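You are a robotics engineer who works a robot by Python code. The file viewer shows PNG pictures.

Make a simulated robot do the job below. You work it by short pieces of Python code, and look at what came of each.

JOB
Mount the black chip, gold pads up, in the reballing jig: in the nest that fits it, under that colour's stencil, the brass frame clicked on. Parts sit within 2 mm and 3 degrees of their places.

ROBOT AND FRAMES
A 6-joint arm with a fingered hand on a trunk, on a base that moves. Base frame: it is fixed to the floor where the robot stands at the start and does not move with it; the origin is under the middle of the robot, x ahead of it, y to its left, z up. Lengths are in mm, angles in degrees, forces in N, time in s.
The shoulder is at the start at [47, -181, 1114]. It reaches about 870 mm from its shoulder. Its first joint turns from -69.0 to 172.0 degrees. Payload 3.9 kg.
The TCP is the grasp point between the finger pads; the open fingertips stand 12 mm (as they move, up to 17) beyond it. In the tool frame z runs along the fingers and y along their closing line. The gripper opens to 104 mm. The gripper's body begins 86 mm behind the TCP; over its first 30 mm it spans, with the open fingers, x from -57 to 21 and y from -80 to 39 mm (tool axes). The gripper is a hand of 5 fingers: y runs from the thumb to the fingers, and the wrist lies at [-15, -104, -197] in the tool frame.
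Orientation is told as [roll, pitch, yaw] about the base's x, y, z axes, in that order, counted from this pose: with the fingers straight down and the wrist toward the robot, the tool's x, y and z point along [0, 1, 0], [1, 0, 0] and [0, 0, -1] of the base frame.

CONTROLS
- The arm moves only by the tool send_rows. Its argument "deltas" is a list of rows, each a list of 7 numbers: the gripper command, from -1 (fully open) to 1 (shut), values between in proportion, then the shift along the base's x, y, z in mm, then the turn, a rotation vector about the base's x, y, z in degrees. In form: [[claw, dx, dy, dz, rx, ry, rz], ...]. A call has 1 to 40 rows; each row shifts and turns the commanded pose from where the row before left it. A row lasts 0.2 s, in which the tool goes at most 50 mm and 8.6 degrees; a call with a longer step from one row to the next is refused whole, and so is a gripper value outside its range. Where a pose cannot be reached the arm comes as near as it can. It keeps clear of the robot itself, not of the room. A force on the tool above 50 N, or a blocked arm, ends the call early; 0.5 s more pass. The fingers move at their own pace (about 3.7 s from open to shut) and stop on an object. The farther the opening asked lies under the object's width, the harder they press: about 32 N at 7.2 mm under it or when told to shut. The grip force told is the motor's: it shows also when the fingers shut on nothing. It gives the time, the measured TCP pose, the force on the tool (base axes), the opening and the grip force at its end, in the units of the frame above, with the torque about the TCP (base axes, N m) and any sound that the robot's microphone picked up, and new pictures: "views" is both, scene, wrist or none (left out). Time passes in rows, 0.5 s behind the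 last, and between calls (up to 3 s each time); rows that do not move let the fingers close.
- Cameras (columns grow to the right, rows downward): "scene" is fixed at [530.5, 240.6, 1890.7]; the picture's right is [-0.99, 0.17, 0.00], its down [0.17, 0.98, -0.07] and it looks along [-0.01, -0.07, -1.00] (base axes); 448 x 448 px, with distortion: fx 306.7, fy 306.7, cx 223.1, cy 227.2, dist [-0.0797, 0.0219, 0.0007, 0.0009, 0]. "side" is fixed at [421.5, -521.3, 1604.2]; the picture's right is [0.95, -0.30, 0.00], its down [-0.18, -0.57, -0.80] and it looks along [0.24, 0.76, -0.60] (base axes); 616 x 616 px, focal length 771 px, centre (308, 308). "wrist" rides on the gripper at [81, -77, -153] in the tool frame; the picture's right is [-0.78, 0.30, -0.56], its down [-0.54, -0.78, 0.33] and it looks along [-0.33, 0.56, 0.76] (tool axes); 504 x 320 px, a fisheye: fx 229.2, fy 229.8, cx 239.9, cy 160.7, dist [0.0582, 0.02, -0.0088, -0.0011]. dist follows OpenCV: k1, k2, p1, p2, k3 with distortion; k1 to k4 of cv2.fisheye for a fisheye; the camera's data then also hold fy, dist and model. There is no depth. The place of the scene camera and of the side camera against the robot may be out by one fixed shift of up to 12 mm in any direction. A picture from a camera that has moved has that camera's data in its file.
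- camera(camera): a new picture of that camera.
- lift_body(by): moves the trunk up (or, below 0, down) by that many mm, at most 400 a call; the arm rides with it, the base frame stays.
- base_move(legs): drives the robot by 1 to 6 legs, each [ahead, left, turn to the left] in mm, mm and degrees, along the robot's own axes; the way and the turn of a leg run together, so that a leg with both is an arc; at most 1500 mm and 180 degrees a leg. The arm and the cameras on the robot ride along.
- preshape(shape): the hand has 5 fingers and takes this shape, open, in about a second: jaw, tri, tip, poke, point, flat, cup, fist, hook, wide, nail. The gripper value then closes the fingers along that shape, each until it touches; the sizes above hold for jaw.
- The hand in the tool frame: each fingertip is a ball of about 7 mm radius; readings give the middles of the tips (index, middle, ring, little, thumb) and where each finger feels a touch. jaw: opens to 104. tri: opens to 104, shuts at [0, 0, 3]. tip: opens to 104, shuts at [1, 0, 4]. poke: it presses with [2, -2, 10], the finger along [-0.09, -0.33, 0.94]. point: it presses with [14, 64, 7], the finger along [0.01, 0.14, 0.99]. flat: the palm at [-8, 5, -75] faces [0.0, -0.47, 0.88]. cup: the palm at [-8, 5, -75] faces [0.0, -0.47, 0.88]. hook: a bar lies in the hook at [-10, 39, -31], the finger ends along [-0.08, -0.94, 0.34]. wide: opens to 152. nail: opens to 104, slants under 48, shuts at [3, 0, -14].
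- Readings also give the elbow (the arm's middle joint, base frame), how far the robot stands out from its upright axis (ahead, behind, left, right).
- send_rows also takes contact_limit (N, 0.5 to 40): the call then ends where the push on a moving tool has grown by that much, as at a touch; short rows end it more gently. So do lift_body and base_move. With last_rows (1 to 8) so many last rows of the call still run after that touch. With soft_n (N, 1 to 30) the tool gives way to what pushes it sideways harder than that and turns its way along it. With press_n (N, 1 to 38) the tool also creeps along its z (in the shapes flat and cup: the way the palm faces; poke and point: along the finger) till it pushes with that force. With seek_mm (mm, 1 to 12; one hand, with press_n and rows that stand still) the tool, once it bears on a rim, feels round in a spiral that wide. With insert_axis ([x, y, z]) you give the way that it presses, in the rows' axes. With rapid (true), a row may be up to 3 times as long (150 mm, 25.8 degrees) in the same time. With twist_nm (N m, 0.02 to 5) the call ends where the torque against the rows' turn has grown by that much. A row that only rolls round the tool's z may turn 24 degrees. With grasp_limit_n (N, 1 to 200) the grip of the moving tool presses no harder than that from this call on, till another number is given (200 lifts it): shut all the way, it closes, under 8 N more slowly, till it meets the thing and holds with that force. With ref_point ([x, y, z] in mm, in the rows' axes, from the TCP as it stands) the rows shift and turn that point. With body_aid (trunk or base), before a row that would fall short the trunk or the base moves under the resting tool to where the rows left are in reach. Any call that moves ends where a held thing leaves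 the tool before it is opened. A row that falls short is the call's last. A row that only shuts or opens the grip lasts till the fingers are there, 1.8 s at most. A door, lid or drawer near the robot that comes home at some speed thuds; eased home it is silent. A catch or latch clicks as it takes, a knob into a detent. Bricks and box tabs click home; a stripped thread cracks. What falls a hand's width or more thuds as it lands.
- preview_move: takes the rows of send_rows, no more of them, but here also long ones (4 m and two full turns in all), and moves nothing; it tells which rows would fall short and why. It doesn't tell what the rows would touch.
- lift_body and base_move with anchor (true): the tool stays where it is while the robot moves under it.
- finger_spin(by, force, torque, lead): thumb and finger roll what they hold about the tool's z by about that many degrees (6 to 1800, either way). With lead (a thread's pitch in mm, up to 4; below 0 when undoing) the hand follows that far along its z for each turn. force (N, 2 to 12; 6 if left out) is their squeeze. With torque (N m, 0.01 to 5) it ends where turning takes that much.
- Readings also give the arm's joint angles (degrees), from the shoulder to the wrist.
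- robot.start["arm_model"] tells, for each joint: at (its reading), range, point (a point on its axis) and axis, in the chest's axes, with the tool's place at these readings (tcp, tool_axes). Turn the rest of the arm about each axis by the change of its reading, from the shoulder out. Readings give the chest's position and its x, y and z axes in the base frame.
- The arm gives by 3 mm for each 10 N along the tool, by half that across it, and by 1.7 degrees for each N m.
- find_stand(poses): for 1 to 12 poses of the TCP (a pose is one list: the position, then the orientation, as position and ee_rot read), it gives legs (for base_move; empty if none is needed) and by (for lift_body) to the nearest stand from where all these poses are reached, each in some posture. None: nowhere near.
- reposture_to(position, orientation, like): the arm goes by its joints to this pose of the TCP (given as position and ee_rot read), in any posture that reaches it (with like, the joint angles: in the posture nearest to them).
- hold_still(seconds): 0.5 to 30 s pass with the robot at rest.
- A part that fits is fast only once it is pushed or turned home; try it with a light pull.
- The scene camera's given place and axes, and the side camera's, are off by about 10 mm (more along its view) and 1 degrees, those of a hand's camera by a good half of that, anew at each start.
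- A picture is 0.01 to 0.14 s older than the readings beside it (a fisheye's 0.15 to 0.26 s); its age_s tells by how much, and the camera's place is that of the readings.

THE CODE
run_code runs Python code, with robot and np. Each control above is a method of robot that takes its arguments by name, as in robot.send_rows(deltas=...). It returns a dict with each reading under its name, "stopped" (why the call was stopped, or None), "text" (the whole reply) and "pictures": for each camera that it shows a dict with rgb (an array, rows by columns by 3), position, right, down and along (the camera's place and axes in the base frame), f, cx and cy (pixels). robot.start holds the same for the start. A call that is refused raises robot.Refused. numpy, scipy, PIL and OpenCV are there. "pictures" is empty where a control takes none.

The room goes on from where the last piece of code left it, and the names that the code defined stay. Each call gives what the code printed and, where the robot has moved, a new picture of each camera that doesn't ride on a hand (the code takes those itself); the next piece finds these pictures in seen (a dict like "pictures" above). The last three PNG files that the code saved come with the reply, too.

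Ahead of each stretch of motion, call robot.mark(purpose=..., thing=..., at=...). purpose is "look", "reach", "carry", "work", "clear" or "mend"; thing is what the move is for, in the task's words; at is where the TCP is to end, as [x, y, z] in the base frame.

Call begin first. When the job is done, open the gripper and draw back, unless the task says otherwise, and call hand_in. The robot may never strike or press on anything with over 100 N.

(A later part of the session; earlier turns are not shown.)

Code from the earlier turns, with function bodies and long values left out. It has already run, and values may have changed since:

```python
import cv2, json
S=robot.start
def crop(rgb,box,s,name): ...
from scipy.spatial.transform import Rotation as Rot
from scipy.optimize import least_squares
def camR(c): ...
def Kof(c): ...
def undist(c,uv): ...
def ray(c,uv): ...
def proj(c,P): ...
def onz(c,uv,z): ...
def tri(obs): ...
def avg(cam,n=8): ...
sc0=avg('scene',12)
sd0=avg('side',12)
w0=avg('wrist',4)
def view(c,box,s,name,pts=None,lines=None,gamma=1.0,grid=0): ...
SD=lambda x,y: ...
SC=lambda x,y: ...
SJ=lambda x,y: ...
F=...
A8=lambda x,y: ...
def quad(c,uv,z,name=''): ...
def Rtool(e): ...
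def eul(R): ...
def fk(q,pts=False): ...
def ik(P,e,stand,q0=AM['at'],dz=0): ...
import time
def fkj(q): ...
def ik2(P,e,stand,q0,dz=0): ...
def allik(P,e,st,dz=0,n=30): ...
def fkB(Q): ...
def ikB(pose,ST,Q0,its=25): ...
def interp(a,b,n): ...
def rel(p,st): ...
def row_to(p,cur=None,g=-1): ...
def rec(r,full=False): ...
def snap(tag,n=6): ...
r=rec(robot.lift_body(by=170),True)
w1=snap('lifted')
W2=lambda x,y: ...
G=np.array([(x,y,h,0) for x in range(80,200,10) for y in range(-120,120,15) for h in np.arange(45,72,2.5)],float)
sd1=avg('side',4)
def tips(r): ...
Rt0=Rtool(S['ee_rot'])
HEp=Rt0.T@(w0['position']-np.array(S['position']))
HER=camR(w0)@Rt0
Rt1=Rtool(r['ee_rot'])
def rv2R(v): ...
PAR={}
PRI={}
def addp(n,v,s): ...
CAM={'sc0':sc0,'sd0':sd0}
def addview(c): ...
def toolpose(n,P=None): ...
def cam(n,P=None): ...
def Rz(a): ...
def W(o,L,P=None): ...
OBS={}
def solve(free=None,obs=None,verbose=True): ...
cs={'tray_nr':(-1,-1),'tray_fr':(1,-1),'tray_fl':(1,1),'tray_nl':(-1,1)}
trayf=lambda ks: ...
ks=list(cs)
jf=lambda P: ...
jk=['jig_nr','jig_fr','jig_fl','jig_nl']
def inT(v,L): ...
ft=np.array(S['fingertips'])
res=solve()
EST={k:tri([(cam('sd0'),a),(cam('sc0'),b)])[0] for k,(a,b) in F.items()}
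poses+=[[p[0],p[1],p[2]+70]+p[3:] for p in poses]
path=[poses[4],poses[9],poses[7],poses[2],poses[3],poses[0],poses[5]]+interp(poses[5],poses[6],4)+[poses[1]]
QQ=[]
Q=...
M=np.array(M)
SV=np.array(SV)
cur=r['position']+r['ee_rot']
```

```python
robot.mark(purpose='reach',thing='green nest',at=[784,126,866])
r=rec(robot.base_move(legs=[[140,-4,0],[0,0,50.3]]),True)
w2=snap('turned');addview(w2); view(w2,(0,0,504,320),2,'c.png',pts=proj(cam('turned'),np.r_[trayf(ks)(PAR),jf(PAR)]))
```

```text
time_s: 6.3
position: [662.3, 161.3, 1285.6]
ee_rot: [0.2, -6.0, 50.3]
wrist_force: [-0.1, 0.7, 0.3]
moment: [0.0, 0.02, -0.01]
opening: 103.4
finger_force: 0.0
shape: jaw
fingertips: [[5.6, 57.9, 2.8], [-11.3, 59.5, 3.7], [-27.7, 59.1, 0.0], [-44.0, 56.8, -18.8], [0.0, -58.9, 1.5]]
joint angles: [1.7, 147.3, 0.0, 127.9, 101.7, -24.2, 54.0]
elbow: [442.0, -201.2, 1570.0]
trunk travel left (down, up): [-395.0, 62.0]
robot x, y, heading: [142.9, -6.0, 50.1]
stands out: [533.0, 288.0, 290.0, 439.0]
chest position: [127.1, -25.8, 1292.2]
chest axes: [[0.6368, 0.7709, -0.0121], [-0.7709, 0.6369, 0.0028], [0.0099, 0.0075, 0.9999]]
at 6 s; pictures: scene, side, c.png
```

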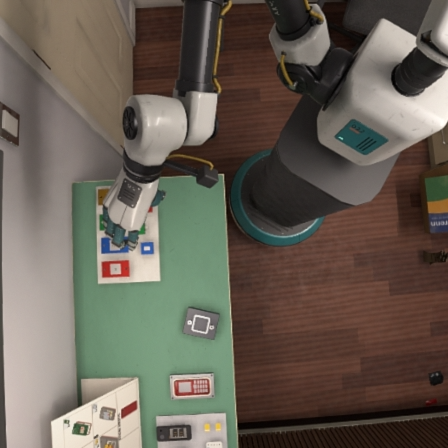

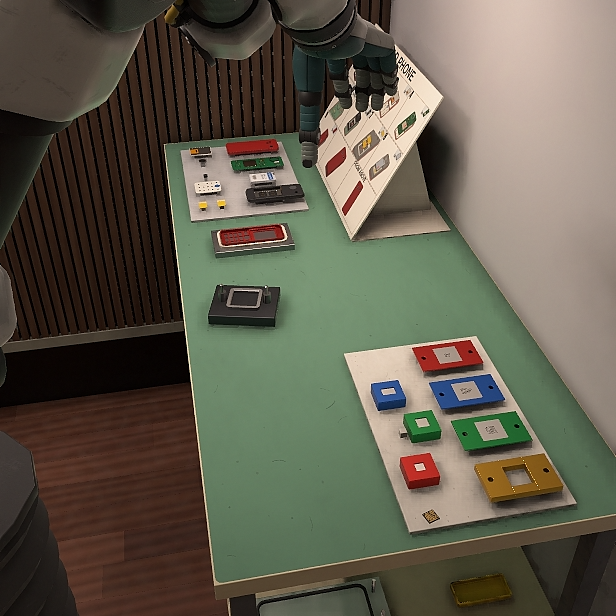

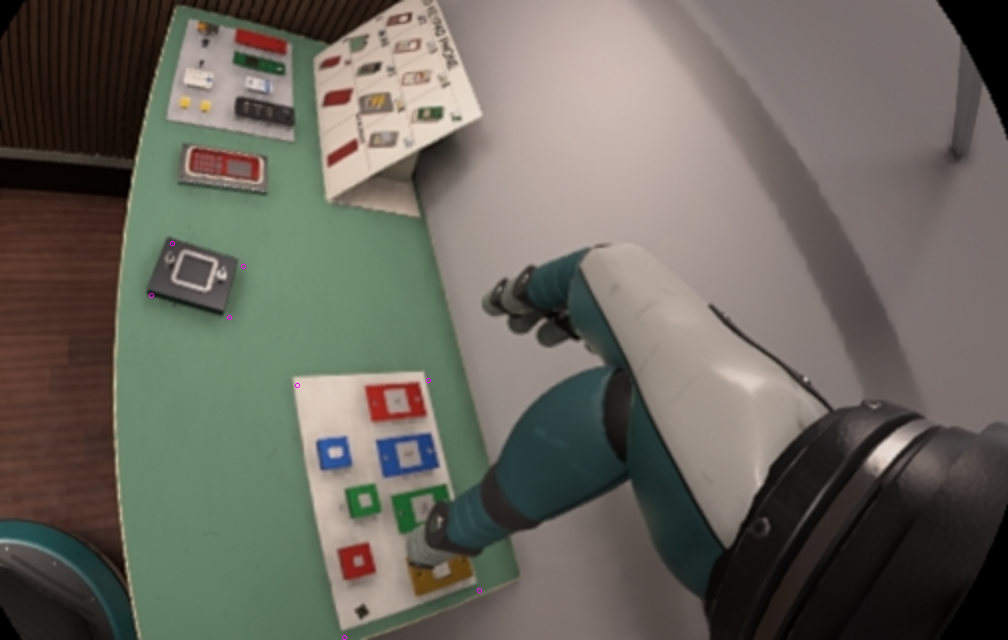

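```python
for v in ('start','lifted'): PRI['v_'+v]=(np.zeros(6),np.array([3,3,1,.15,.15,.3]))
OBS['t_w2']=('turned',trayf(ks),np.array([W2(341,630),W2(476,585),W2(424,372),W2(292,377)]),None,.7)
OBS['j_w2']=('turned',jf,np.array([W2(147,288),W2(222,309),W2(239,259),W2(168,237)]),None,.7)
res=solve(verbose=['he','tray','jig','side','scene'])
EST={k:tri([(cam('sd0'),a),(cam('sc0'),b)])[0] for k,(a,b) in F.items()}
for k in ('chip','greenn','greens','fh1','fh2','tab_nr'): print(k,EST[k])
CP=np.array(r['chest position']); CA=np.array(r['chest axes']).T
qn,e,PP,sv=ik2([EST['greenn'][0],EST['greenn'][1],950],[0,0,84],(0,0,0),[20,45,0,80,70,-70,-55]); print(qn,e,PP[2],sv)
qa=np.array(r['joint angles'])
for t in np.linspace(0,1,9):
    p,R,J,PP=fkj(qa+(qn-qa)*t); print((CP+CA@p).round(0),eul(CA@R).round(0),(CP+CA@PP[2]).round(0),(CP+CA@PP[4]).round(0))
```

```text
scene [ 6.09  4.35  1.79  0.06 -0.88  1.5 ] +- [6.85 8.24 4.66 0.43 0.42 0.29]
side [ 5.34  1.11 -3.73  0.08  0.69  0.13] +- [5.41 5.48 5.39 0.25 0.29 0.26]
he [ 4.41 -2.74 -4.93 -0.2  -0.02 -0.31] +- [1.36 1.39 2.38 0.31 0.33 0.2 ]
tray [824.22 144.19 845.34  -5.37] +- [4.27 2.51 4.62 0.28]
jig [616.16 478.45 860.3  -20.61] +- [3.69 3.63 5.57 0.53]
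chip [734.99   0.35 847.3 ]
greenn [781.22 136.01 862.77]
greens [865.65 100.34 857.42]
fh1 [820.73  18.64 864.22]
fh2 [894.43  11.24 864.84]
tab_nr [468.15 -11.01 841.58]
[ 24.12  39.87   0.    88.87  59.68 -81.29 -31.82] 0.002568259800325732 [ 534.27 -145.64 1071.66] 93.28587598741878
[ 659.  163. 1289.] [ 0. -6. 50.] [ 442. -204. 1572.] [ 592.   57. 1474.]
[ 707.  139. 1301.] [ -2. -10.  54.] [ 482. -251. 1524.] [ 632.   24. 1478.]
[ 755.  111. 1296.] [ -5. -13.  57.] [ 515. -284. 1463.] [ 673.   -9. 1466.]
[ 798.   83. 1271.] [ -7. -14.  58.] [ 541. -301. 1393.] [ 712.  -38. 1439.]
[ 830.   62. 1226.] [ -8. -13.  60.] [ 559. -301. 1319.] [ 747.  -58. 1396.]
[ 848.   53. 1164.] [ -8. -10.  63.] [ 568. -284. 1246.] [ 774.  -63. 1340.]
[ 848.   63. 1092.] [-7. -7. 67.] [ 567. -250. 1177.] [ 792.  -51. 1276.]
[ 826.   91. 1017.] [-4. -3. 74.] [ 556. -203. 1118.] [ 796.  -20. 1210.]
[781. 136. 950.] [-0. -0. 84.] [ 534. -146. 1072.] [ 785.   31. 1147.]
at 6 s; pictures: none, as the robot has not moved
```

```python
robot.mark(purpose='reach',thing='green nest',at=[781,136,862])
r=rec(robot.reposture_to(position=[781,136,950],orientation=[0,0,84.5],like=[float(v) for v in qn]),True)
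r=rec(robot.preshape(shape='tri'),True)
w3=snap('n1');addview(w3); view(w3,(0,0,504,320),3,'c.png',pts=proj(cam('n1'),np.r_[trayf(ks)(PAR),jf(PAR),[EST[k] for k in ('chip','greenn','redn','bluen')]]))
```

```text
time_s: 11.8
position: [781.6, 135.8, 950.6]
ee_rot: [0.1, -0.1, 84.5]
wrist_force: [0.6, -0.2, 1.2]
moment: [-0.02, 0.0, 0.01]
opening: 103.4
finger_force: 0.0
shape: jaw
fingertips: [[5.6, 57.9, 2.8], [-11.3, 59.5, 3.7], [-27.7, 59.1, 0.0], [-44.0, 56.8, -18.8], [0.0, -58.9, 1.5]]
joint angles: [24.2, 39.9, 0.0, 89.7, 59.7, -82.0, -31.5]
elbow: [533.5, -147.2, 1073.9]
trunk travel left (down, up): [-395.0, 62.0]
robot x, y, heading: [142.9, -6.0, 50.1]
stands out: [598.0, 288.0, 290.0, 521.0]
chest position: [127.0, -25.9, 1292.0]
chest axes: [[0.6368, 0.7709, -0.0124], [-0.7709, 0.6369, 0.0035], [0.0106, 0.0073, 0.9999]]
time_s: 12.7
position: [781.7, 135.7, 950.6]
ee_rot: [0.1, -0.1, 84.4]
wrist_force: [-0.1, 0.8, -0.9]
moment: [-0.01, 0.0, -0.01]
opening: 102.2
finger_force: 0.0
shape: tri
fingertips: [[9.3, 57.4, 3.0], [-8.7, 59.1, 3.6], [-24.7, -8.6, -51.5], [-36.9, -8.7, -56.7], [-0.3, -59.9, 2.2]]
joint angles: [24.2, 39.9, 0.0, 89.7, 59.7, -81.9, -31.5]
elbow: [533.5, -147.2, 1073.9]
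trunk travel left (down, up): [-395.0, 62.0]
robot x, y, heading: [142.9, -6.0, 50.1]
stands out: [589.0, 288.0, 290.0, 521.0]
chest position: [127.0, -25.9, 1292.0]
chest axes: [[0.6368, 0.7709, -0.0124], [-0.7709, 0.6369, 0.0036], [0.0107, 0.0073, 0.9999]]
at 13 s; pictures: scene, side, c.png
```

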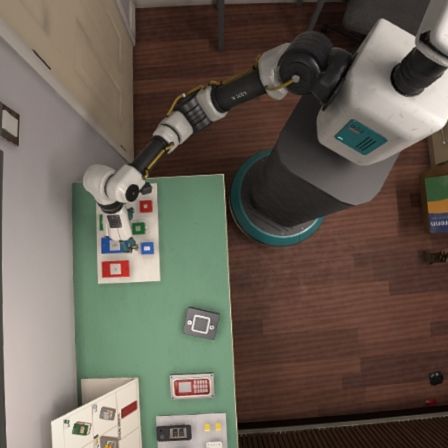

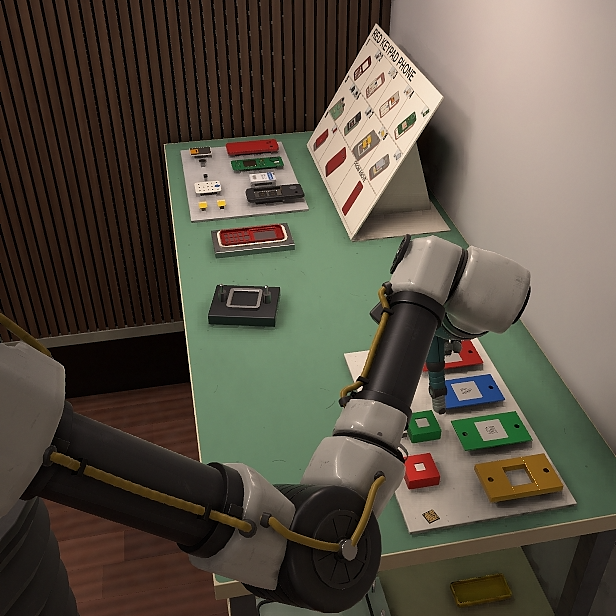

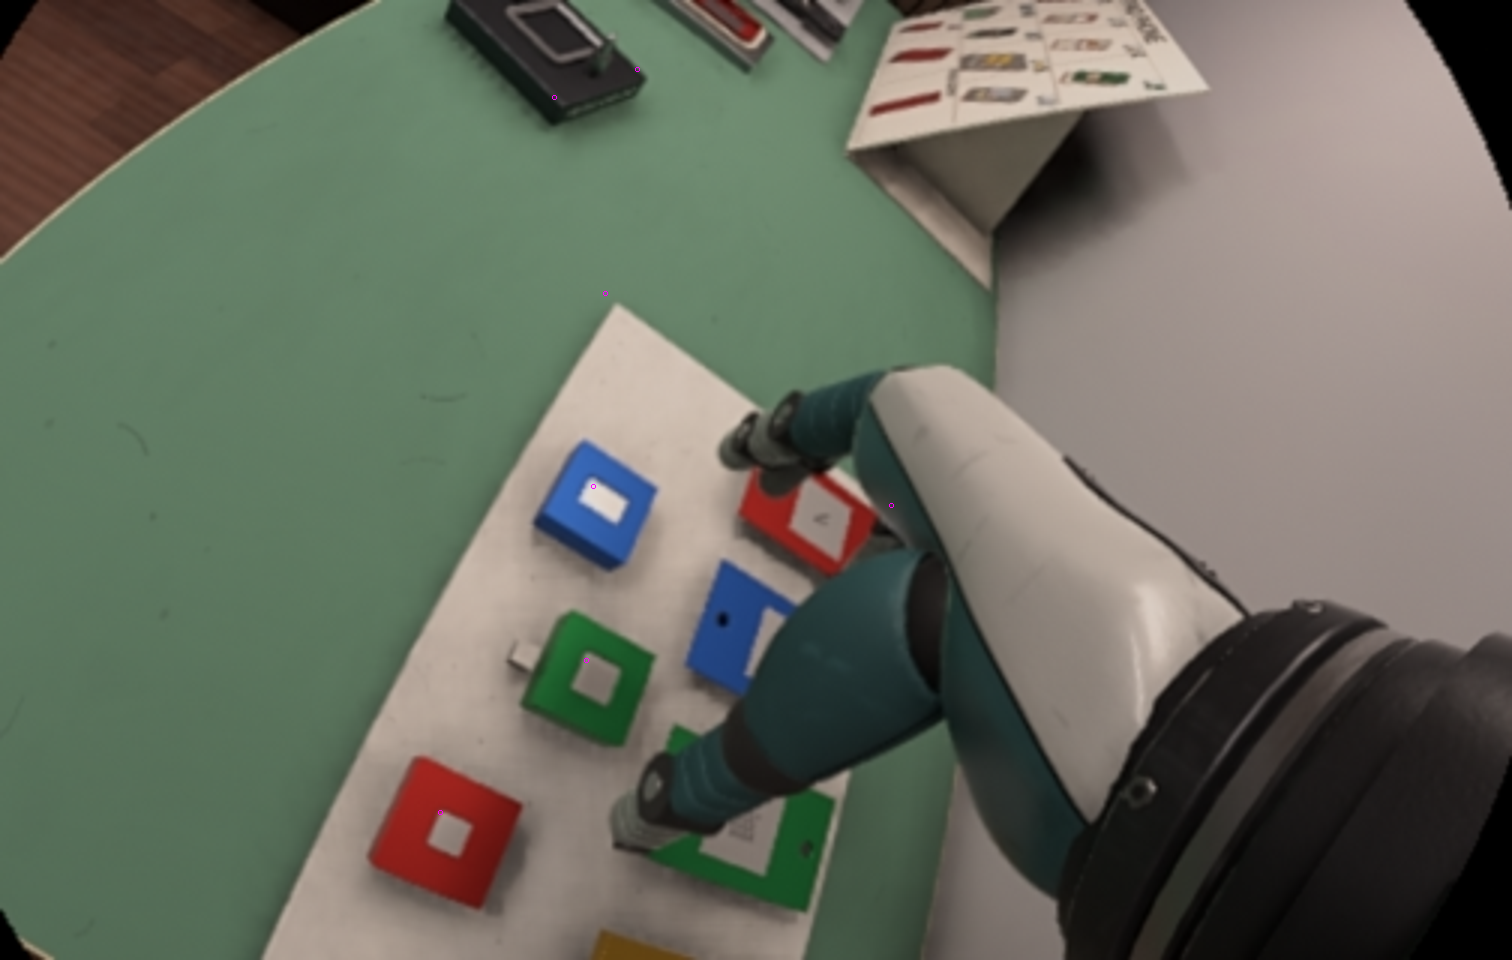

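```python
from scipy.ndimage import map_coordinates, gaussian_filter1d
W3=lambda x,y:(x/3-.5,y/3-.5)
ty=PAR['tray'][3]
for n,k in (('gn','greenn'),('rn','redn'),('bn','bluen'),('gs','greens'),('rs','reds'),('bs','blues')): addp(n,list(EST[k])+[ty],[30,30,30,5])
addp('fr',list((EST['fh1']+EST['fh2'])/2)+[ty],[30,30,30,5]); addp('chip',list(EST['chip'])+[12],[30,30,30,10])
addp('nd',[20,20,14],[1,1,2]);addp('sdm',[46.5,27.5,2],[2,2,.7]);addp('fd',[46.5,26.5,8],[2,2,2]);addp('cd',[7.6,7.6,1.4],[1,1,.3]);addp('jh',[18],3);addp('th',[3],1);addp('foil',[17],2)
for n,k,uv in (('gn','greenn',(595,677)),('rn','redn',(450,833)),('bn','bluen',(604,498)),('rs','reds',(821,518))):
    fn=(lambda n:lambda P:W(n,[[0,0,0]],P))(n)
    OBS['p_w'+n]=('n1',fn,np.array([W3(*uv)]),None,.7);OBS['p_sd'+n]=('sd0',fn,np.array([F[k][0]]),None,.7);OBS['p_sc'+n]=('sc0',fn,np.array([F[k][1]]),None,.7)
OBS['p_t']=('n1',trayf(['tray_nl']),np.array([W3(616,302)]),None,.7)
OBS['p_j']=('n1',lambda P:jf(P)[1:3],np.array([W3(563,110),W3(646,76)]),None,1)
res=solve(free=[k for k in PAR if k not in('gs','bs','fr','chip')],verbose=['he','tray','jig','gn','v_turned'])
EST={k:tri([(cam('sd0'),a),(cam('sc0'),b)])[0] for k,(a,b) in F.items()}
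for n,k in (('gs','greens'),('bs','blues'),('chip','chip')): PAR[n][:3]=EST[k]
PAR['fr'][:3]=(EST['fh1']+EST['fh2'])/2
for n in ('gn','rn','bn','gs','rs','bs','fr'): PAR[n][3]=PAR['tray'][3]
DIM={'gn':lambda P:P['nd'],'rn':lambda P:P['nd'],'bn':lambda P:P['nd'],'gs':lambda P:P['sdm'],'rs':lambda P:P['sdm'],'bs':lambda P:P['sdm'],'fr':lambda P:P['fd'],'chip':lambda P:P['cd'],
 'tray':lambda P:np.r_[P['trayd'],P['th']],'jig':lambda P:np.r_[P['jigd'],P['jh']]}
def boxfn(o,dim=None): 
    dim=dim or DIM[o]; return lambda U,P:W(o,U*dim(P),P)
def box_edges(fn,c,sil=True,top=False):
    # unit box x,y in +-1, z in [-1,0]
    faces={}
    for ax,v in ((0,1),(0,-1),(1,1),(1,-1),(2,0),(2,-1)):
        m=np.array([0,0,-.5]);u=m.copy();u[ax]=v;pc,pm=fn(np.array([u,m]),PAR);faces[(ax,v)]=np.dot(pc-pm,c['position']-pc)>0
    E=[];fs=list(faces)
    for i,a in enumerate(fs):
        for b in fs[i+1:]:
            if a[0]==b[0]: continue
            if faces[a]!=faces[b] or (top and faces[a] and faces[b] and b==(2,0)):
                k=3-a[0]-b[0];p=np.zeros(3);p[a[0]]=a[1];p[b[0]]=b[1];q=p.copy();p[k]=-1;q[k]=0 if k==2 else 1;E.append((p,q))
    return E
SQ=[(np.array(a,float),np.array(b,float)) for a,b in (((-1,-1,0),(1,-1,0)),((1,-1,0),(1,1,0)),((1,1,0),(-1,1,0)),((-1,1,0),(-1,-1,0)))]
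MASK={}
def setmask(v,polys,s=3):
    m=np.zeros(CAM[v]['rgb'].shape[:2],np.uint8)
    for p in polys: cv2.fillPoly(m,[np.round(np.array(p)/s-.5).astype(np.int32)],1)
    MASK[v]=cv2.dilate(m,np.ones((5,5),np.uint8))
def measure(key,v,fn,E=None,rng_=2.5,step=2.,sig=.35,ming=5,maxn=14,endm=2.,pol=0,top=False):
    c=cam(v);E=E if E is not None else box_edges(fn,c,top=top);img=c['fl'];Y=img@[.299,.587,.114];ch=[Y,(img[...,0]-Y)*.4,(img[...,2]-Y)*.4];H,Wd=Y.shape
    U=[];UV=[];N=[];ts=np.arange(-rng_-1,rng_+1.01,.125);cen=proj(c,fn(np.zeros((1,3)),PAR))[0]
    for a,b in E:
        pa,pb=proj(c,fn(np.array([a,b]),PAR));L=np.linalg.norm(pa-pb)
        if L<2*endm+.5 or L>3000: continue
        n=int(np.clip((L-2*endm)/step+1,1,maxn));t=np.linspace(endm/L,1-endm/L,n) if n>1 else np.array([.5]);u=a+(b-a)*t[:,None]
        X=fn(u,PAR);p=proj(c,X);d=proj(c,fn(u+(b-a)*1e-3,PAR))-p;d/=np.linalg.norm(d,axis=1)[:,None];nn=np.c_[-d[:,1],d[:,0]]
        for i in range(n):
            if (X[i]-c['position'])@c['along']<0.3*np.linalg.norm(X[i]-c['position']): continue
            if not(3<p[i,0]<Wd-4 and 3<p[i,1]<H-4): continue
            if v in MASK and MASK[v][int(p[i,1]+.5),int(p[i,0]+.5)]: continue
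            if nn[i]@(p[i]-cen)<0: nn[i]*=-1
            g=[]
            for im in ch:
                pr=np.mean([map_coordinates(im,[p[i,1]+ts*nn[i,1]+o*d[i,1],p[i,0]+ts*nn[i,0]+o*d[i,0]],order=1,mode='nearest') for o in(-.8,0,.8)],0);g.append(gaussian_filter1d(pr,4,order=1,mode='nearest')*8)
            gm=np.linalg.norm(g,axis=0)
            if pol: gm=np.where(g[0]*pol>0,gm,0)
            j=8+np.argmax(gm[8:-8]*np.exp(-.5*(ts[8:-8]/(1.5*rng_))**2))
            while 0<j<len(gm)-1 and gm[j+1]>gm[j]: j+=1
            while 0<j<len(gm)-1 and gm[j-1]>gm[j]: j-=1
            if gm[j]<ming or j<8 or j>len(gm)-9: continue
            o=.5*(gm[j-1]-gm[j+1])/(gm[j-1]-2*gm[j]+gm[j+1]-1e-9)
            U.append(u[i]);UV.append(p[i]+nn[i]*(ts[j]+o*.125));N.append(nn[i])
    OBS.pop(key,None)
    if U: U=np.array(U);OBS[key]=(v,lambda P:fn(U,P),np.array(UV),np.array(N),sig)
def show(v,box,s,name,gamma=1,extra=None,grid=10):
    c=cam(v);pts=[];L=[]
    for k,o in OBS.items():
        if o[0]==v and o[3] is not None:
            pts+=list(o[2]);p=proj(c,o[1](PAR));t=np.c_[o[3][:,1],-o[3][:,0]];L+=[[a-b*.8,a+b*.8] for a,b in zip(p,t)]
    for X in (extra or []): L.append(proj(c,X))
    view(c,box,s,name,pts=pts,lines=L,gamma=gamma,grid=grid)
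setmask('n1',[[(715,450),(745,410),(790,388),(880,365),(950,360),(1512,640),(1512,960),(1050,960),(940,720),(720,840),(650,855),(610,850),(612,800),(650,755),(740,690),(800,590),(900,545),(830,478),(770,500)]])
VO={'sd0':list(DIM),'sc0':[k for k in DIM if k!='chip'],'n1':['gn','rn','bn','gs','bs','rs','tray','jig'],'turned':['gn','rn','bn','bs','rs','tray','jig','gs']}
setmask('turned',[[(600,790),(650,745),(740,690),(800,590),(900,545),(940,720),(720,840),(650,860),(610,855)]])
def remeasure(vs=None,rng_=2.5):
    for v in (vs or VO):
        for o in VO[v]:
            measure(f'e_{v}_{o}',v,boxfn(o),rng_=rng_)
            if o in('gs','rs','bs'): measure(f'e_{v}_{o}foil',v,boxfn(o,lambda P:np.r_[P['foil'],P['foil'],1]),SQ,rng_=rng_,pol=-1)
remeasure()
res=solve(verbose=False)
for k in list(OBS):
    if k.startswith('p_') or k in('t_sd','t_sc','j_sd','j_sc','t_w2','j_w2'): del OBS[k]
remeasure(rng_=1.5);t0=time.time();res=solve();print(time.time()-t0)
print({k:round(float(np.sqrt(np.mean(v**2))),2) for k,v in res.items()})
show('n1',(100,90,300,320),5,'a.png');show('sd0',(335,325,585,540),5,'b.png')
```

```text
he [ 2.3  -2.45 -3.05 -0.27 -0.55 -0.27] +- [0.99 1.16 2.13 0.22 0.22 0.19]
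tray [832.71 143.27 842.    -5.61] +- [1.58 1.55 2.68 0.25]
jig [623.99 480.14 857.34 -20.61] +- [1.74 2.56 3.01 0.5 ]
v_turned [ 0.12 -0.08  0.04 -0.03 -0.06 -0.06] +- [0.3  0.3  0.3  0.08 0.08 0.08]
gn [787.73 132.76 861.91  -5.37] +- [1.71 1.54 3.4  5.  ]
scene [10.48 16.7  16.37 -0.44  0.    0.99] +- [4.12 4.4  2.42 0.23 0.23 0.21]
side [ 7.98  5.71  7.46 -0.17  0.26  0.06] +- [3.18 1.87 2.62 0.08 0.18 0.14]
he [ 4.62 -2.31  7.05 -0.18 -0.35 -0.57] +- [0.81 0.93 1.77 0.16 0.15 0.17]
intr [-0.01 -0.63  0.02  0.  ] +- [0.   0.42 0.47 0.  ]
v_start [ 2.44  9.75 -0.19  0.07  0.02  0.22] +- [2.04 1.9  0.9  0.14 0.13 0.21]
v_lifted [-0.02  5.85  0.43  0.21 -0.06  0.29] +- [2.34 2.19 0.97 0.13 0.14 0.21]
tray [832.95 143.02 845.68  -5.84] +- [1.06 0.97 1.73 0.21]
trayd [106.08 166.32] +- [0.29 0.41]
jig [629.41 478.92 858.49 -21.21] +- [1.4  1.33 1.79 0.26]
jigd [52.87 41.94] +- [0.15 0.25]
v_turned [ 0.25 -0.7   0.39 -0.09 -0.09 -0.48] +- [0.29 0.29 0.29 0.07 0.07 0.06]
v_n1 [-0.28  0.53 -0.4   0.03  0.1   0.42] +- [0.29 0.29 0.29 0.07 0.07 0.06]
gn [790.54 135.25 861.81  -5.3 ] +- [1.02 0.91 1.69 0.32]
rn [756.02  64.95 861.47  -5.92] +- [1.09 0.88 1.69 0.29]
bn [770.32 205.54 861.59  -5.81] +- [0.97 0.93 1.69 0.34]
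gs [873.55  99.11 857.66  -5.79] +- [1.14 1.01 1.7  0.26]
rs [885.38 257.38 857.33  -5.62] +- [1.1  1.11 1.71 0.28]
bs [877.31 178.18 857.21  -5.81] +- [1.08 1.05 1.7  0.26]
fr [865.28  14.25 864.61  -5.88] +- [1.29 1.02 1.74 0.27]
chip [742.37  -0.68 849.69  10.9 ] +- [ 9.26 15.37 22.    1.8 ]
nd [19.77 19.77 15.67] +- [0.07 0.08 0.2 ]
sdm [46.44 26.81  1.26] +- [0.14 0.09 0.15]
fd [46.38 26.97  9.16] +- [0.19 0.22 0.56]
cd [7.58 7.62 1.4 ] +- [0.29 0.29 0.3 ]
jh [18.63] +- [0.44]
th [0.48] +- [0.61]
foil [17.51] +- [0.06]
0.8888633251190186
{'t_w1': 0.33, 'f_w': 2.51, 't_w0': 0.27, 'f_sc': 0.79, 'e_sc0_gn': 0.15, 'e_sc0_rn': 0.14, 'e_sc0_bn': 0.18, 'e_sc0_gs': 0.17, 'e_sc0_gsfoil': 0.15, 'e_sc0_rs': 0.15, 'e_sc0_rsfoil': 0.19, 'e_sc0_bs': 0.18, 'e_sc0_bsfoil': 0.13, 'e_sc0_fr': 0.11, 'e_sc0_tray': 0.18, 'e_sc0_jig': 0.42, 'e_sd0_gn': 0.19, 'e_sd0_rn': 0.13, 'e_sd0_bn': 0.12, 'e_sd0_gs': 0.22, 'e_sd0_gsfoil': 0.14, 'e_sd0_rs': 0.2, 'e_sd0_rsfoil': 0.14, 'e_sd0_bs': 0.19, 'e_sd0_bsfoil': 0.15, 'e_sd0_fr': 0.15, 'e_sd0_chip': 0.06, 'e_sd0_tray': 0.13, 'e_sd0_jig': 0.32, 'e_n1_gn': 0.13, 'e_n1_rn': 0.12, 'e_n1_bn': 0.13, 'e_n1_gs': 0.33, 'e_n1_gsfoil': 0.24, 'e_n1_bs': 0.15, 'e_n1_bsfoil': 0.09, 'e_n1_rs': 0.13, 'e_n1_rsfoil': 0.2, 'e_n1_tray': 0.11, 'e_n1_jig': 0.35, 'e_turned_gn': 0.12, 'e_turned_rn': 0.15, 'e_turned_bn': 0.14, 'e_turned_bs': 0.14, 'e_turned_bsfoil': 0.21, 'e_turned_rs': 0.2, 'e_turned_rsfoil': 0.32, 'e_turned_tray': 0.24, 'e_turned_jig': 0.39, 'e_turned_gs': 0.13, 'e_turned_gsfoil': 0.24}
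at 13 s; pictures: a.png, b.png
```

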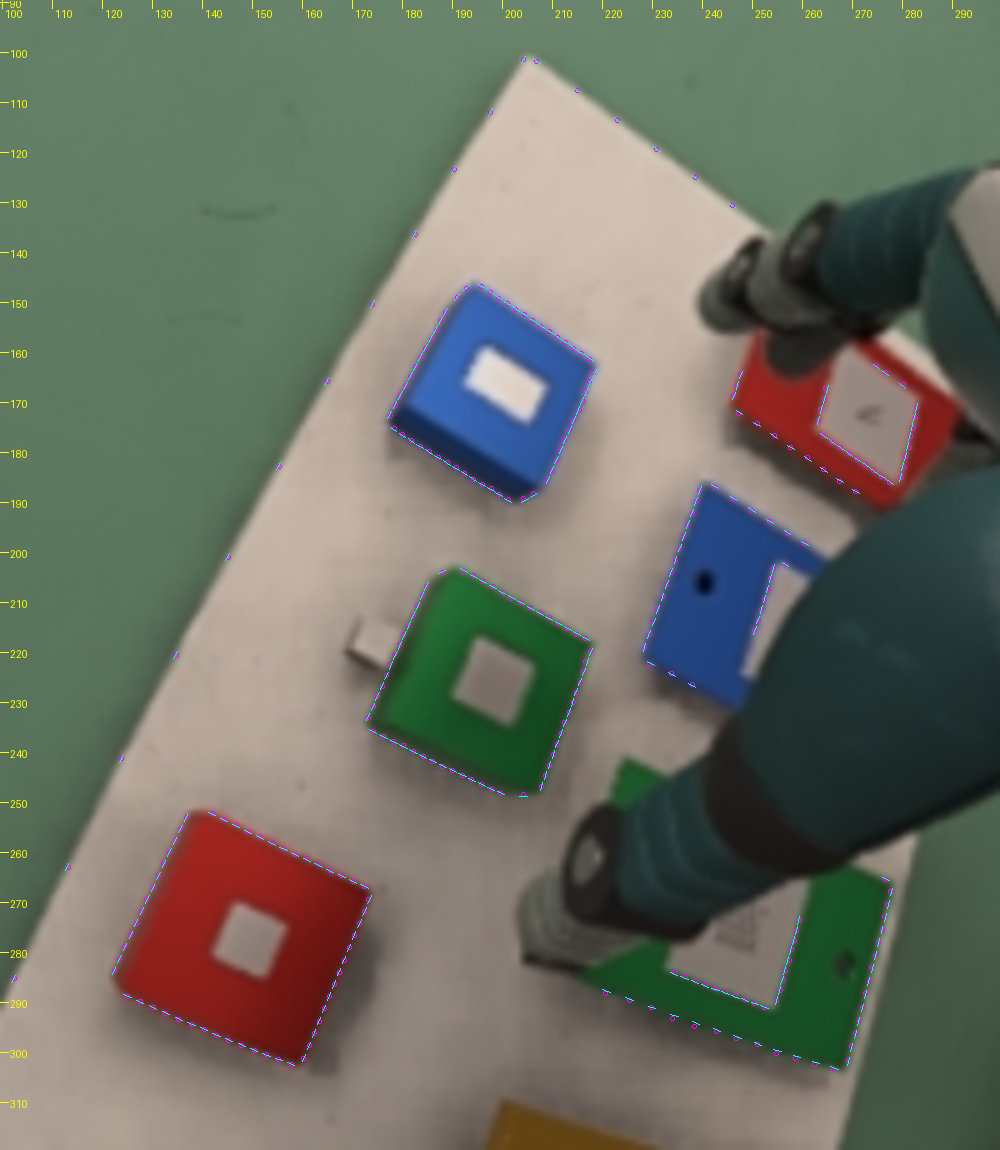

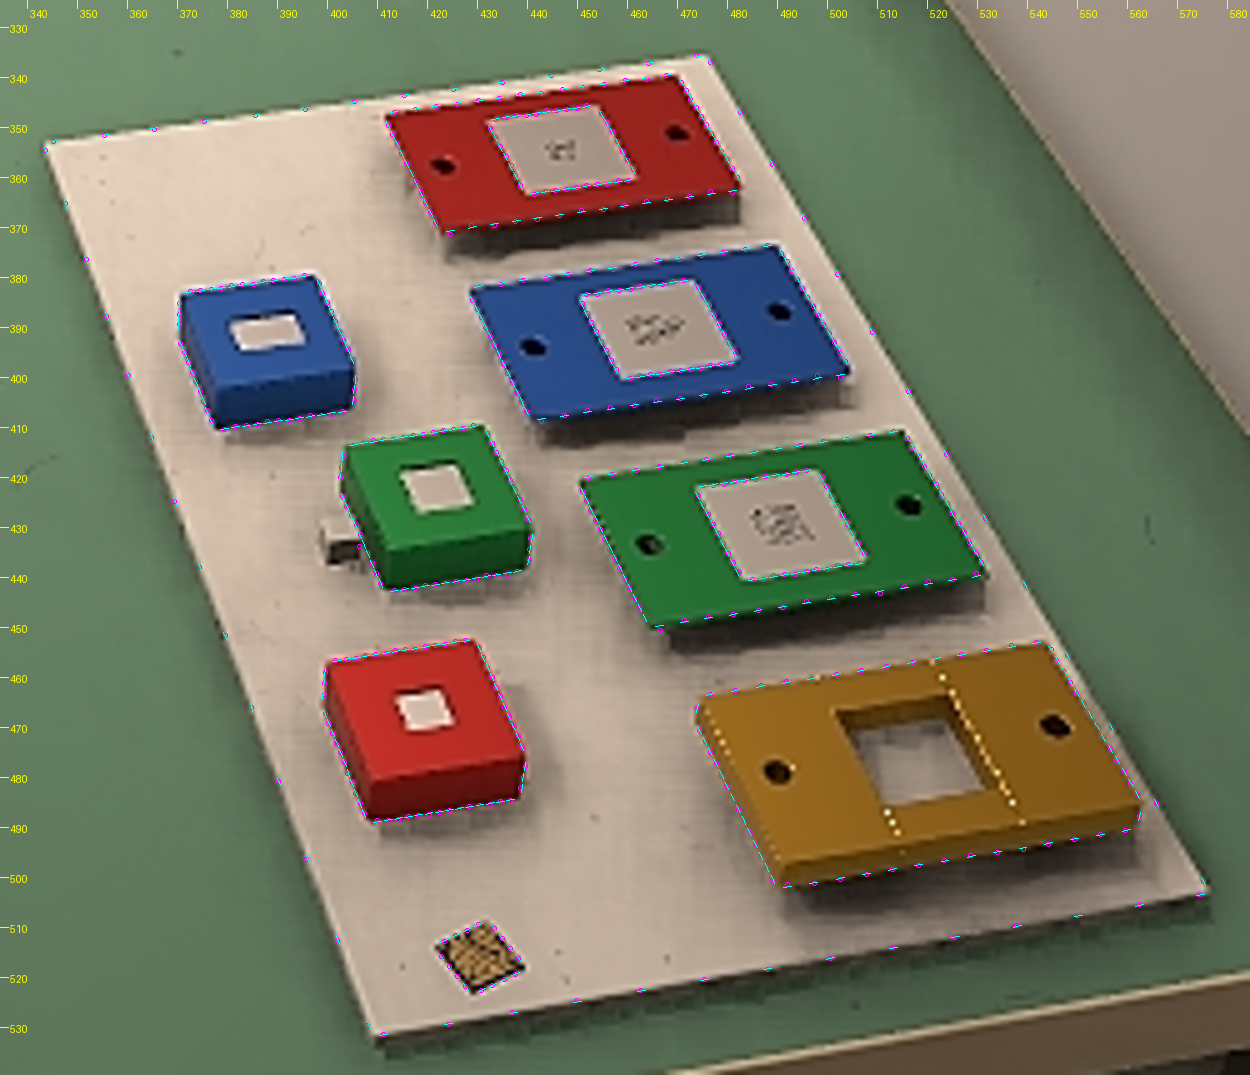

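```python
print(w2['allpos'],w2['pt'],eul(w2['Rt']),w3['pt'],eul(w3['Rt']),w1['pt'],eul(w1['Rt']))
def cost(res): return sum(np.sum(8*(np.sqrt(1+(v/OBS[k][4])**2/4)-1)) for k,v in res.items()), sum(np.sum(((PAR[k]-PRI[k][0])/PRI[k][1])**2) for k in PAR)
print(cost(res))
np.set_printoptions(precision=3)
PRI['intr']=(np.zeros(4),np.array([.02,3,3,.02]));res=solve(verbose=['he','intr','gn','nd','v_turned','v_n1','v_start','v_lifted']);print(cost(res))
PRI['intr']=(np.zeros(4),np.array([.002,.3,.3,.002]));PRI['v_turned']=(np.zeros(6),np.array([3,3,3,.5,.5,.5]));res=solve(verbose=['he','intr','gn','nd','v_turned','v_n1','v_start','v_lifted']);print(cost(res))
```

```text
[[ 539.3  142.3 1430.9]
 [ 539.3  142.3 1430.9]
 [ 539.3  142.3 1430.9]
 [ 539.3  142.3 1430.9]
 [ 539.3  142.3 1430.9]
 [ 539.3  142.3 1430.9]] [ 660.7   162.63 1286.59] [ 0.23 -5.92 50.3 ] [780.62 136.75 950.88] [ 0.14  0.15 84.32] [ 458.76 -296.61 1285.27] [ 0.36 -5.7  -0.14]
(np.float64(510.8543625958404), np.float64(137.84151449506646))
he [ 3.988 -2.061  9.638 -0.199 -0.013 -0.488] +- [0.829 0.976 1.914 0.273 0.204 0.17 ]
intr [-0.023 -2.255  0.445  0.008] +- [0.003 0.767 1.194 0.002]
v_start [ 1.542  6.963 -0.348  0.029  0.073  0.154] +- [2.056 1.983 0.905 0.14  0.133 0.213]
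v_lifted [-0.399  3.416  0.337  0.143 -0.028  0.228] +- [2.352 2.237 0.974 0.131 0.135 0.212]
v_turned [ 0.283 -0.535  0.306 -0.014 -0.115 -0.447] +- [0.292 0.294 0.295 0.07  0.071 0.061]
v_n1 [-0.296  0.425 -0.294 -0.035  0.104  0.403] +- [0.291 0.295 0.294 0.071 0.07  0.061]
gn [790.819 135.419 860.664  -5.179] +- [1.048 0.946 1.736 0.319]
nd [19.891 19.862 15.924] +- [0.073 0.081 0.208]
(np.float64(512.2237261263973), np.float64(99.19049639801877))
he [ 4.202 -0.348 -3.522 -0.832 -0.109 -0.475] +- [0.828 0.97  1.944 0.177 0.15  0.184]
intr [-0.002 -0.114  0.052  0.003] +- [0.002 0.283 0.293 0.002]
v_start [ 1.52   1.756 -0.168 -0.     0.052 -0.089] +- [2.108 2.084 0.905 0.14  0.133 0.211]
v_lifted [-0.704 -0.068  0.169  0.068  0.    -0.022] +- [2.354 2.273 0.974 0.132 0.136 0.21 ]
v_turned [ 3.168 -8.808  4.824 -0.041  0.318 -0.935] +- [1.432 1.463 1.742 0.174 0.175 0.096]
v_n1 [-0.047  0.075 -0.043  0.034 -0.015  0.041] +- [0.298 0.298 0.297 0.075 0.076 0.076]
gn [785.901 131.159 867.593  -5.228] +- [1.313 1.079 2.367 0.331]
nd [19.703 19.708 15.709] +- [0.112 0.118 0.214]
(np.float64(450.6094634997532), np.float64(35.39327297588175))
at 13 s; pictures: none, as the robot has not moved
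```

```python
w3b=snap('n1',8); print(np.abs(w3b['fl']-w3['fl']).mean(),w3b['position'],w3['position'],w3b['age_s'])
addview(w3b);print(w3b['pt'],eul(w3b['Rt']))
PRI['v_turned']=(np.zeros(6),np.array([5,10,2,.3,.3,1.]))
remeasure(rng_=1.5);res=solve(verbose=['he','intr','gn','nd','tray','jig','v_turned','v_n1','v_start','v_lifted']);print(cost(res))
```

```text
2.879984774581129 [ 692.7   67.7 1104.1] [ 692.7   67.7 1104.1] 0.231
[780.623 136.753 950.879] [ 0.14   0.147 84.321]
he [ 4.086 -0.585 -5.183 -0.84  -0.086 -0.461] +- [0.825 0.965 1.989 0.174 0.148 0.184]
intr [-0.001 -0.077  0.085  0.003] +- [0.002 0.282 0.293 0.002]
v_start [ 2.284  1.925 -0.2   -0.003  0.043 -0.131] +- [2.087 2.054 0.904 0.14  0.133 0.211]
v_lifted [-0.21  -0.258  0.129  0.051  0.    -0.059] +- [2.344 2.264 0.973 0.132 0.136 0.211]
tray [826.371 138.36  854.207  -5.777] +- [1.44  1.173 2.378 0.23 ]
jig [624.379 472.547 867.318 -21.304] +- [1.608 2.323 2.401 0.274]
v_turned [  3.938 -11.284   2.501   0.116   0.249  -0.909] +- [1.457 1.52  1.477 0.164 0.159 0.097]
v_n1 [-0.041 -0.001 -0.044  0.031 -0.024  0.032] +- [0.299 0.299 0.296 0.075 0.075 0.077]
gn [784.423 130.068 870.239  -5.211] +- [1.299 1.086 2.318 0.332]
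nd [19.575 19.578 15.628] +- [0.104 0.11  0.21 ]
(np.float64(438.44290520241566), np.float64(25.294355100941857))
at 13 s; pictures: none, as the robot has not moved
```

```python
np.set_printoptions(precision=2)
CMD=np.array([781,136,950,0,0,84.5],float); GV=-1.
gv=lambda w:float(np.clip(1-2*w/104,-1,1))
def mkrows(way,g=None,speed=30,rs=6,tail=0,n=None,start=None):
    pts=np.array([CMD if start is None else start]+[list(w) for w in way],float)
    for it in range(3 if len(pts)>2 else 0):
        new=[pts[0]]
        for i in range(1,len(pts)-1):
            for j in (i-1,i+1):
                d=pts[j]-pts[i];L=max(np.linalg.norm(d[:3]),1e-6);new.append(pts[i]+d*min(.3,40/L))
        pts=np.array(new+[pts[-1]])
    d=np.diff(pts,axis=0);seg=np.maximum(np.linalg.norm(d[:,:3],axis=1)/speed,np.linalg.norm(d[:,3:],axis=1)/rs)+1e-9;s=np.r_[0,np.cumsum(seg)]
    n=n or max(2,int(np.ceil(s[-1]*1.5)));t=np.linspace(0,1,n+1);t=(3*t**2-2*t**3)*s[-1]
    P=np.array([np.interp(t,s,pts[:,k]) for k in range(6)]).T
    g=GV if g is None else g
    return [row_to(list(P[i+1]),list(P[i]),g) for i in range(n)]+[[g,0,0,0,0,0,0]]*tail
def go(way,g=None,speed=30,tail=0,n=None,full=False,**kw):
    global CMD,GV
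    rows=mkrows(way,g,speed,tail=tail,n=n);r=rec(robot.send_rows(deltas=rows,**kw),full);GV=rows[-1][0]
    CMD=np.array(way[-1],float) if not r['stopped'] else np.array(r['position']+list(way[-1][3:]),float)
    if not full:
        ex=[l for l in r['text'].split('\n') if l.split(':')[0] not in S]
        print('tips',r['fingertips'],ex)
    return r
print(robot.preview_move(deltas=mkrows([[784,130,870,0,0,84.5],[784,130,930,0,0,84.5],[624,472,940,0,0,68.7],[624,472,875,0,0,68.7]],speed=45))['text'])
r=go([[784.5,130.5,905,0,0,84.6]],g=gv(60),n=8)
```

```text
every row is in reach
fingertips at the last pose, as now bent (base frame): [[637.0, 529.0, 872.0], [654.0, 524.0, 871.0], [644.0, 455.0, 926.0], [655.0, 450.0, 932.0], [602.0, 416.0, 873.0]]
t 14.7 pos [783.8, 130.7, 905.6] rot [0.1, -0.1, 84.5] F [0.3, -0.3, 0.0] M [0.02, 0.03, -0.02] open 59.1 ff 0.0 q [22.3, 37.9, 0.0, 84.7, 58.7, -77.5, -36.5] stopped None
tips [[8.1, 36.9, 3.6], [-9.4, 36.8, 4.1], [-25.3, -7.0, -55.2], [-37.2, -8.3, -62.0], [-0.3, -37.8, 3.5]] ["joints allow a turn about the tool's z of: [180.0, -50.0]"]
at 15 s; pictures: scene, side
```

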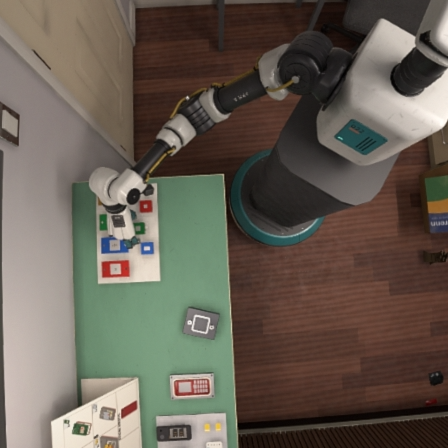

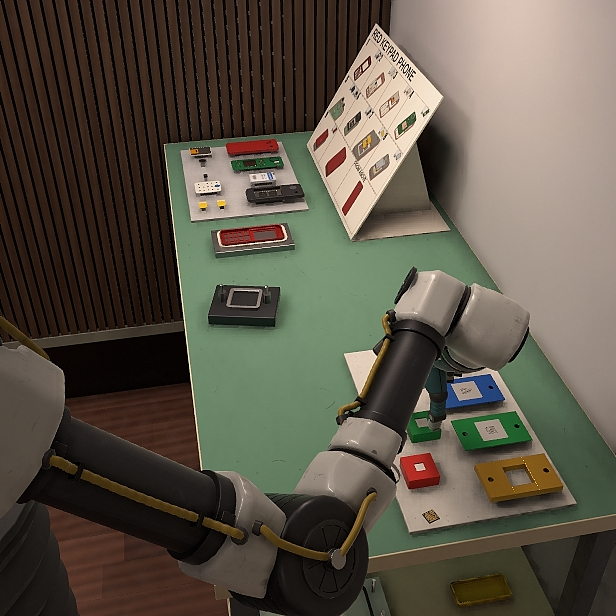

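```python
w4=snap('n2',8);addview(w4);print(w4['pt'],eul(w4['Rt']))
def outline(o,dim=None): return boxfn(o,dim)(np.array([[-1,-1,0],[1,-1,0],[1,1,0],[-1,1,0],[-1,-1,0]]),PAR)
show('n2',(0,0,504,320),3,'c.png',extra=[outline(o) for o in ('gn','rn','bn','gs','bs','rs')],grid=0)
```

```text
[782.67 130.64 905.54] [ 0.11  0.13 84.36]
at 15 s; pictures: c.png
```

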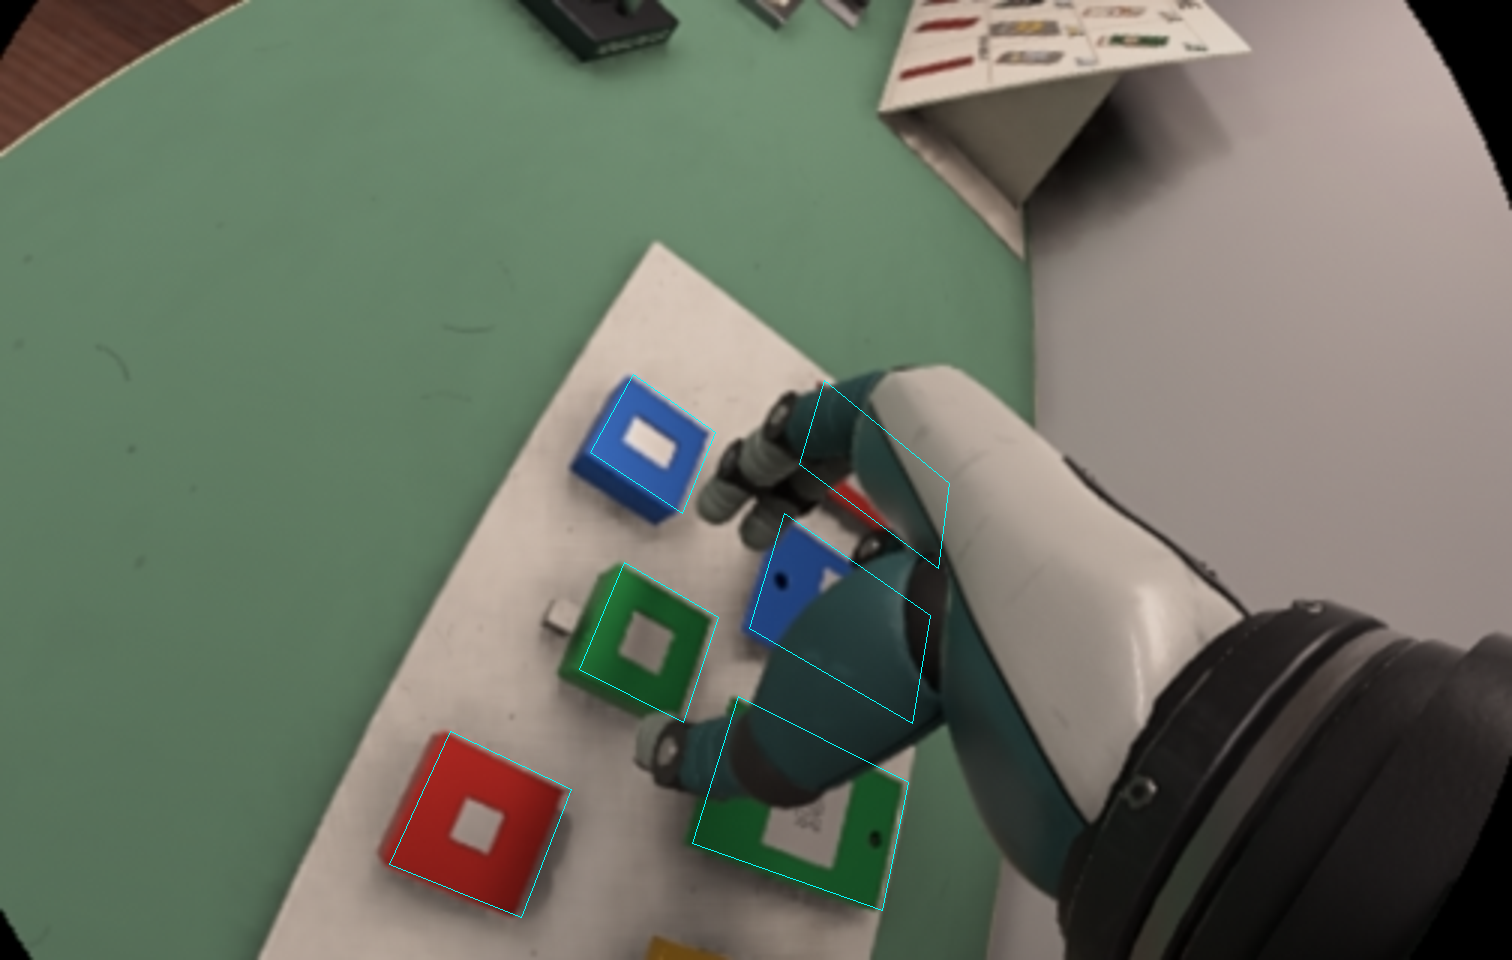

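```python
print(robot.camera(camera='wrist').keys())
def rehe():
    global HEp,HER
    cs_=[c for c in CAM.values() if c['kind']=='wrist'];ps=[];Rs=[]
    for c in cs_:
        Rt=Rtool(c['rd']['ee_rot']);ps.append(Rt.T@(c['position']-c['rd']['position']));Rs.append(camR(c)@Rt)
    HEp=np.mean(ps,0);HER=Rot.from_matrix(Rs).mean().as_matrix()
    for c,p,R in zip(cs_,ps,Rs): print(c['tag'],p-HEp,Rot.from_matrix(R@HER.T).as_rotvec(degrees=True)); settool(c)
def settool(c):
    Rt=camR(c).T@HER; R2=Rot.from_matrix([Rt,Rtool(c['rd']['ee_rot'])]).mean().as_matrix()
    c['Rt']=R2;c['pt']=.4*(c['position']-R2@HEp)+.6*np.array(c['rd']['position'])
def addview(c):
    c['kind']='wrist';CAM[c['tag']]=c;settool(c);addp('v_'+c['tag'],np.zeros(6),[.3,.3,.3,.07,.07,.07]);print(c['tag'],'tool',c['pt'],eul(c['Rt']),'camderived',c['position']-camR(c).T@HER@HEp)
rehe();print(HEp)
PALM=[(790,388),(880,365),(950,360),(1512,640),(1512,960),(1050,960),(940,720)]
setmask('n2',[PALM+[(800,812),(690,805),(640,775),(632,730),(660,708),(725,715),(770,630),(850,565),(850,540),(880,520),(835,480),(810,510),(755,555),(735,530),(695,515),(725,445)]])
VO['n2']=['gn','rn','bn','gs','bs','tray']
OBS['f_w2']=('n2',inT('n2',np.array(r['fingertips'])[[0,1]]),np.array([W3(717,503),W3(760,529)]),None,1.)
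remeasure(['n2']);solve(verbose=False);remeasure(rng_=1.5)
res=solve(verbose=['he','intr','gn','nd','tray','jig','v_n1','v_n2','gs','fr']);print(cost(res),res['f_w2'],res['f_w'])
for o,d in (('gn',[8,8]),('rn',[6,6]),('bn',[9.5,6.5])):
    addp('pk'+o,d+[0,0],[2,2,2,2])
    fn=(lambda o:lambda U,P:W(o,U*np.r_[P['pk'+o][:2],1]+np.r_[P['pk'+o][2:],0],P))(o)
    for v in ('n1','n2'):
        measure('tmp',v,fn,SQ,pol=-1);solve(free=['pk'+o],obs=['tmp'])
    OBS.pop('tmp');PAR.pop('pk'+o)
show('n2',(165,140,275,270),9,'a.png',gamma=.7)
```

```text
dict_keys(['stopped', 'text', 'taken', 'pictures'])
start [-0.94 -0.55  0.58] [-0.13 -0.08  0.04]
lifted [-0.73 -0.48 -0.26] [-0.02  0.03 -0.12]
turned [ 1.07 -0.23 -0.55] [-0.07 -0.01  0.05]
n1 [ 0.24  1.16 -0.09] [0.09 0.06 0.04]
n2 [0.36 0.1  0.31] [0.13 0.   0.  ]
[  81.97  -77.26 -153.4 ]
he [ 4.46  0.34 -4.28 -0.8  -0.14 -0.51] +- [0.64 0.77 1.88 0.16 0.14 0.18]
intr [-0.   -0.04  0.1   0.  ] +- [0.   0.28 0.29 0.  ]
tray [827.25 137.98 852.45  -5.84] +- [1.22 1.11 2.01 0.22]
jig [624.94 473.47 865.87 -21.38] +- [1.44 2.13 2.05 0.27]
v_n1 [-0.77  0.1  -0.48  0.01  0.03  0.04] +- [0.22 0.22 0.23 0.06 0.06 0.06]
gn [785.24 129.7  868.29  -5.27] +- [1.11 1.03 1.96 0.29]
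gs [867.85  94.1  863.42  -5.79] +- [1.38 1.08 1.97 0.25]
fr [859.58   9.46 870.23  -5.94] +- [1.5  1.01 1.99 0.28]
nd [19.64 19.62 15.73] +- [0.09 0.09 0.18]
v_n2 [ 0.74 -0.09  0.41  0.02 -0.07 -0.02] +- [0.22 0.22 0.24 0.06 0.07 0.06]
(np.float64(488.8194870331991), np.float64(43.29980735089134)) [ 0.12 -0.21 -0.19  1.01] [ 0.33  0.11  0.57 -0.56  0.13  0.05 -0.29 -0.61]
pkgn [ 7.98  7.83 -0.06 -0.17] +- [0.13 0.13 0.13 0.13]
pkgn [ 7.9   7.8  -0.16 -0.28] +- [0.11 0.11 0.11 0.11]
pkrn [5.97 5.98 0.07 0.06] +- [0.12 0.12 0.12 0.12]
pkrn [ 5.87  5.92 -0.12 -0.01] +- [0.09 0.09 0.09 0.09]
pkbn [ 9.49  6.13 -0.06 -0.49] +- [0.18 0.14 0.18 0.14]
pkbn [ 9.54  5.97 -0.19 -0.61] +- [0.16 0.13 0.16 0.13]
at 15 s; pictures: a.png
```

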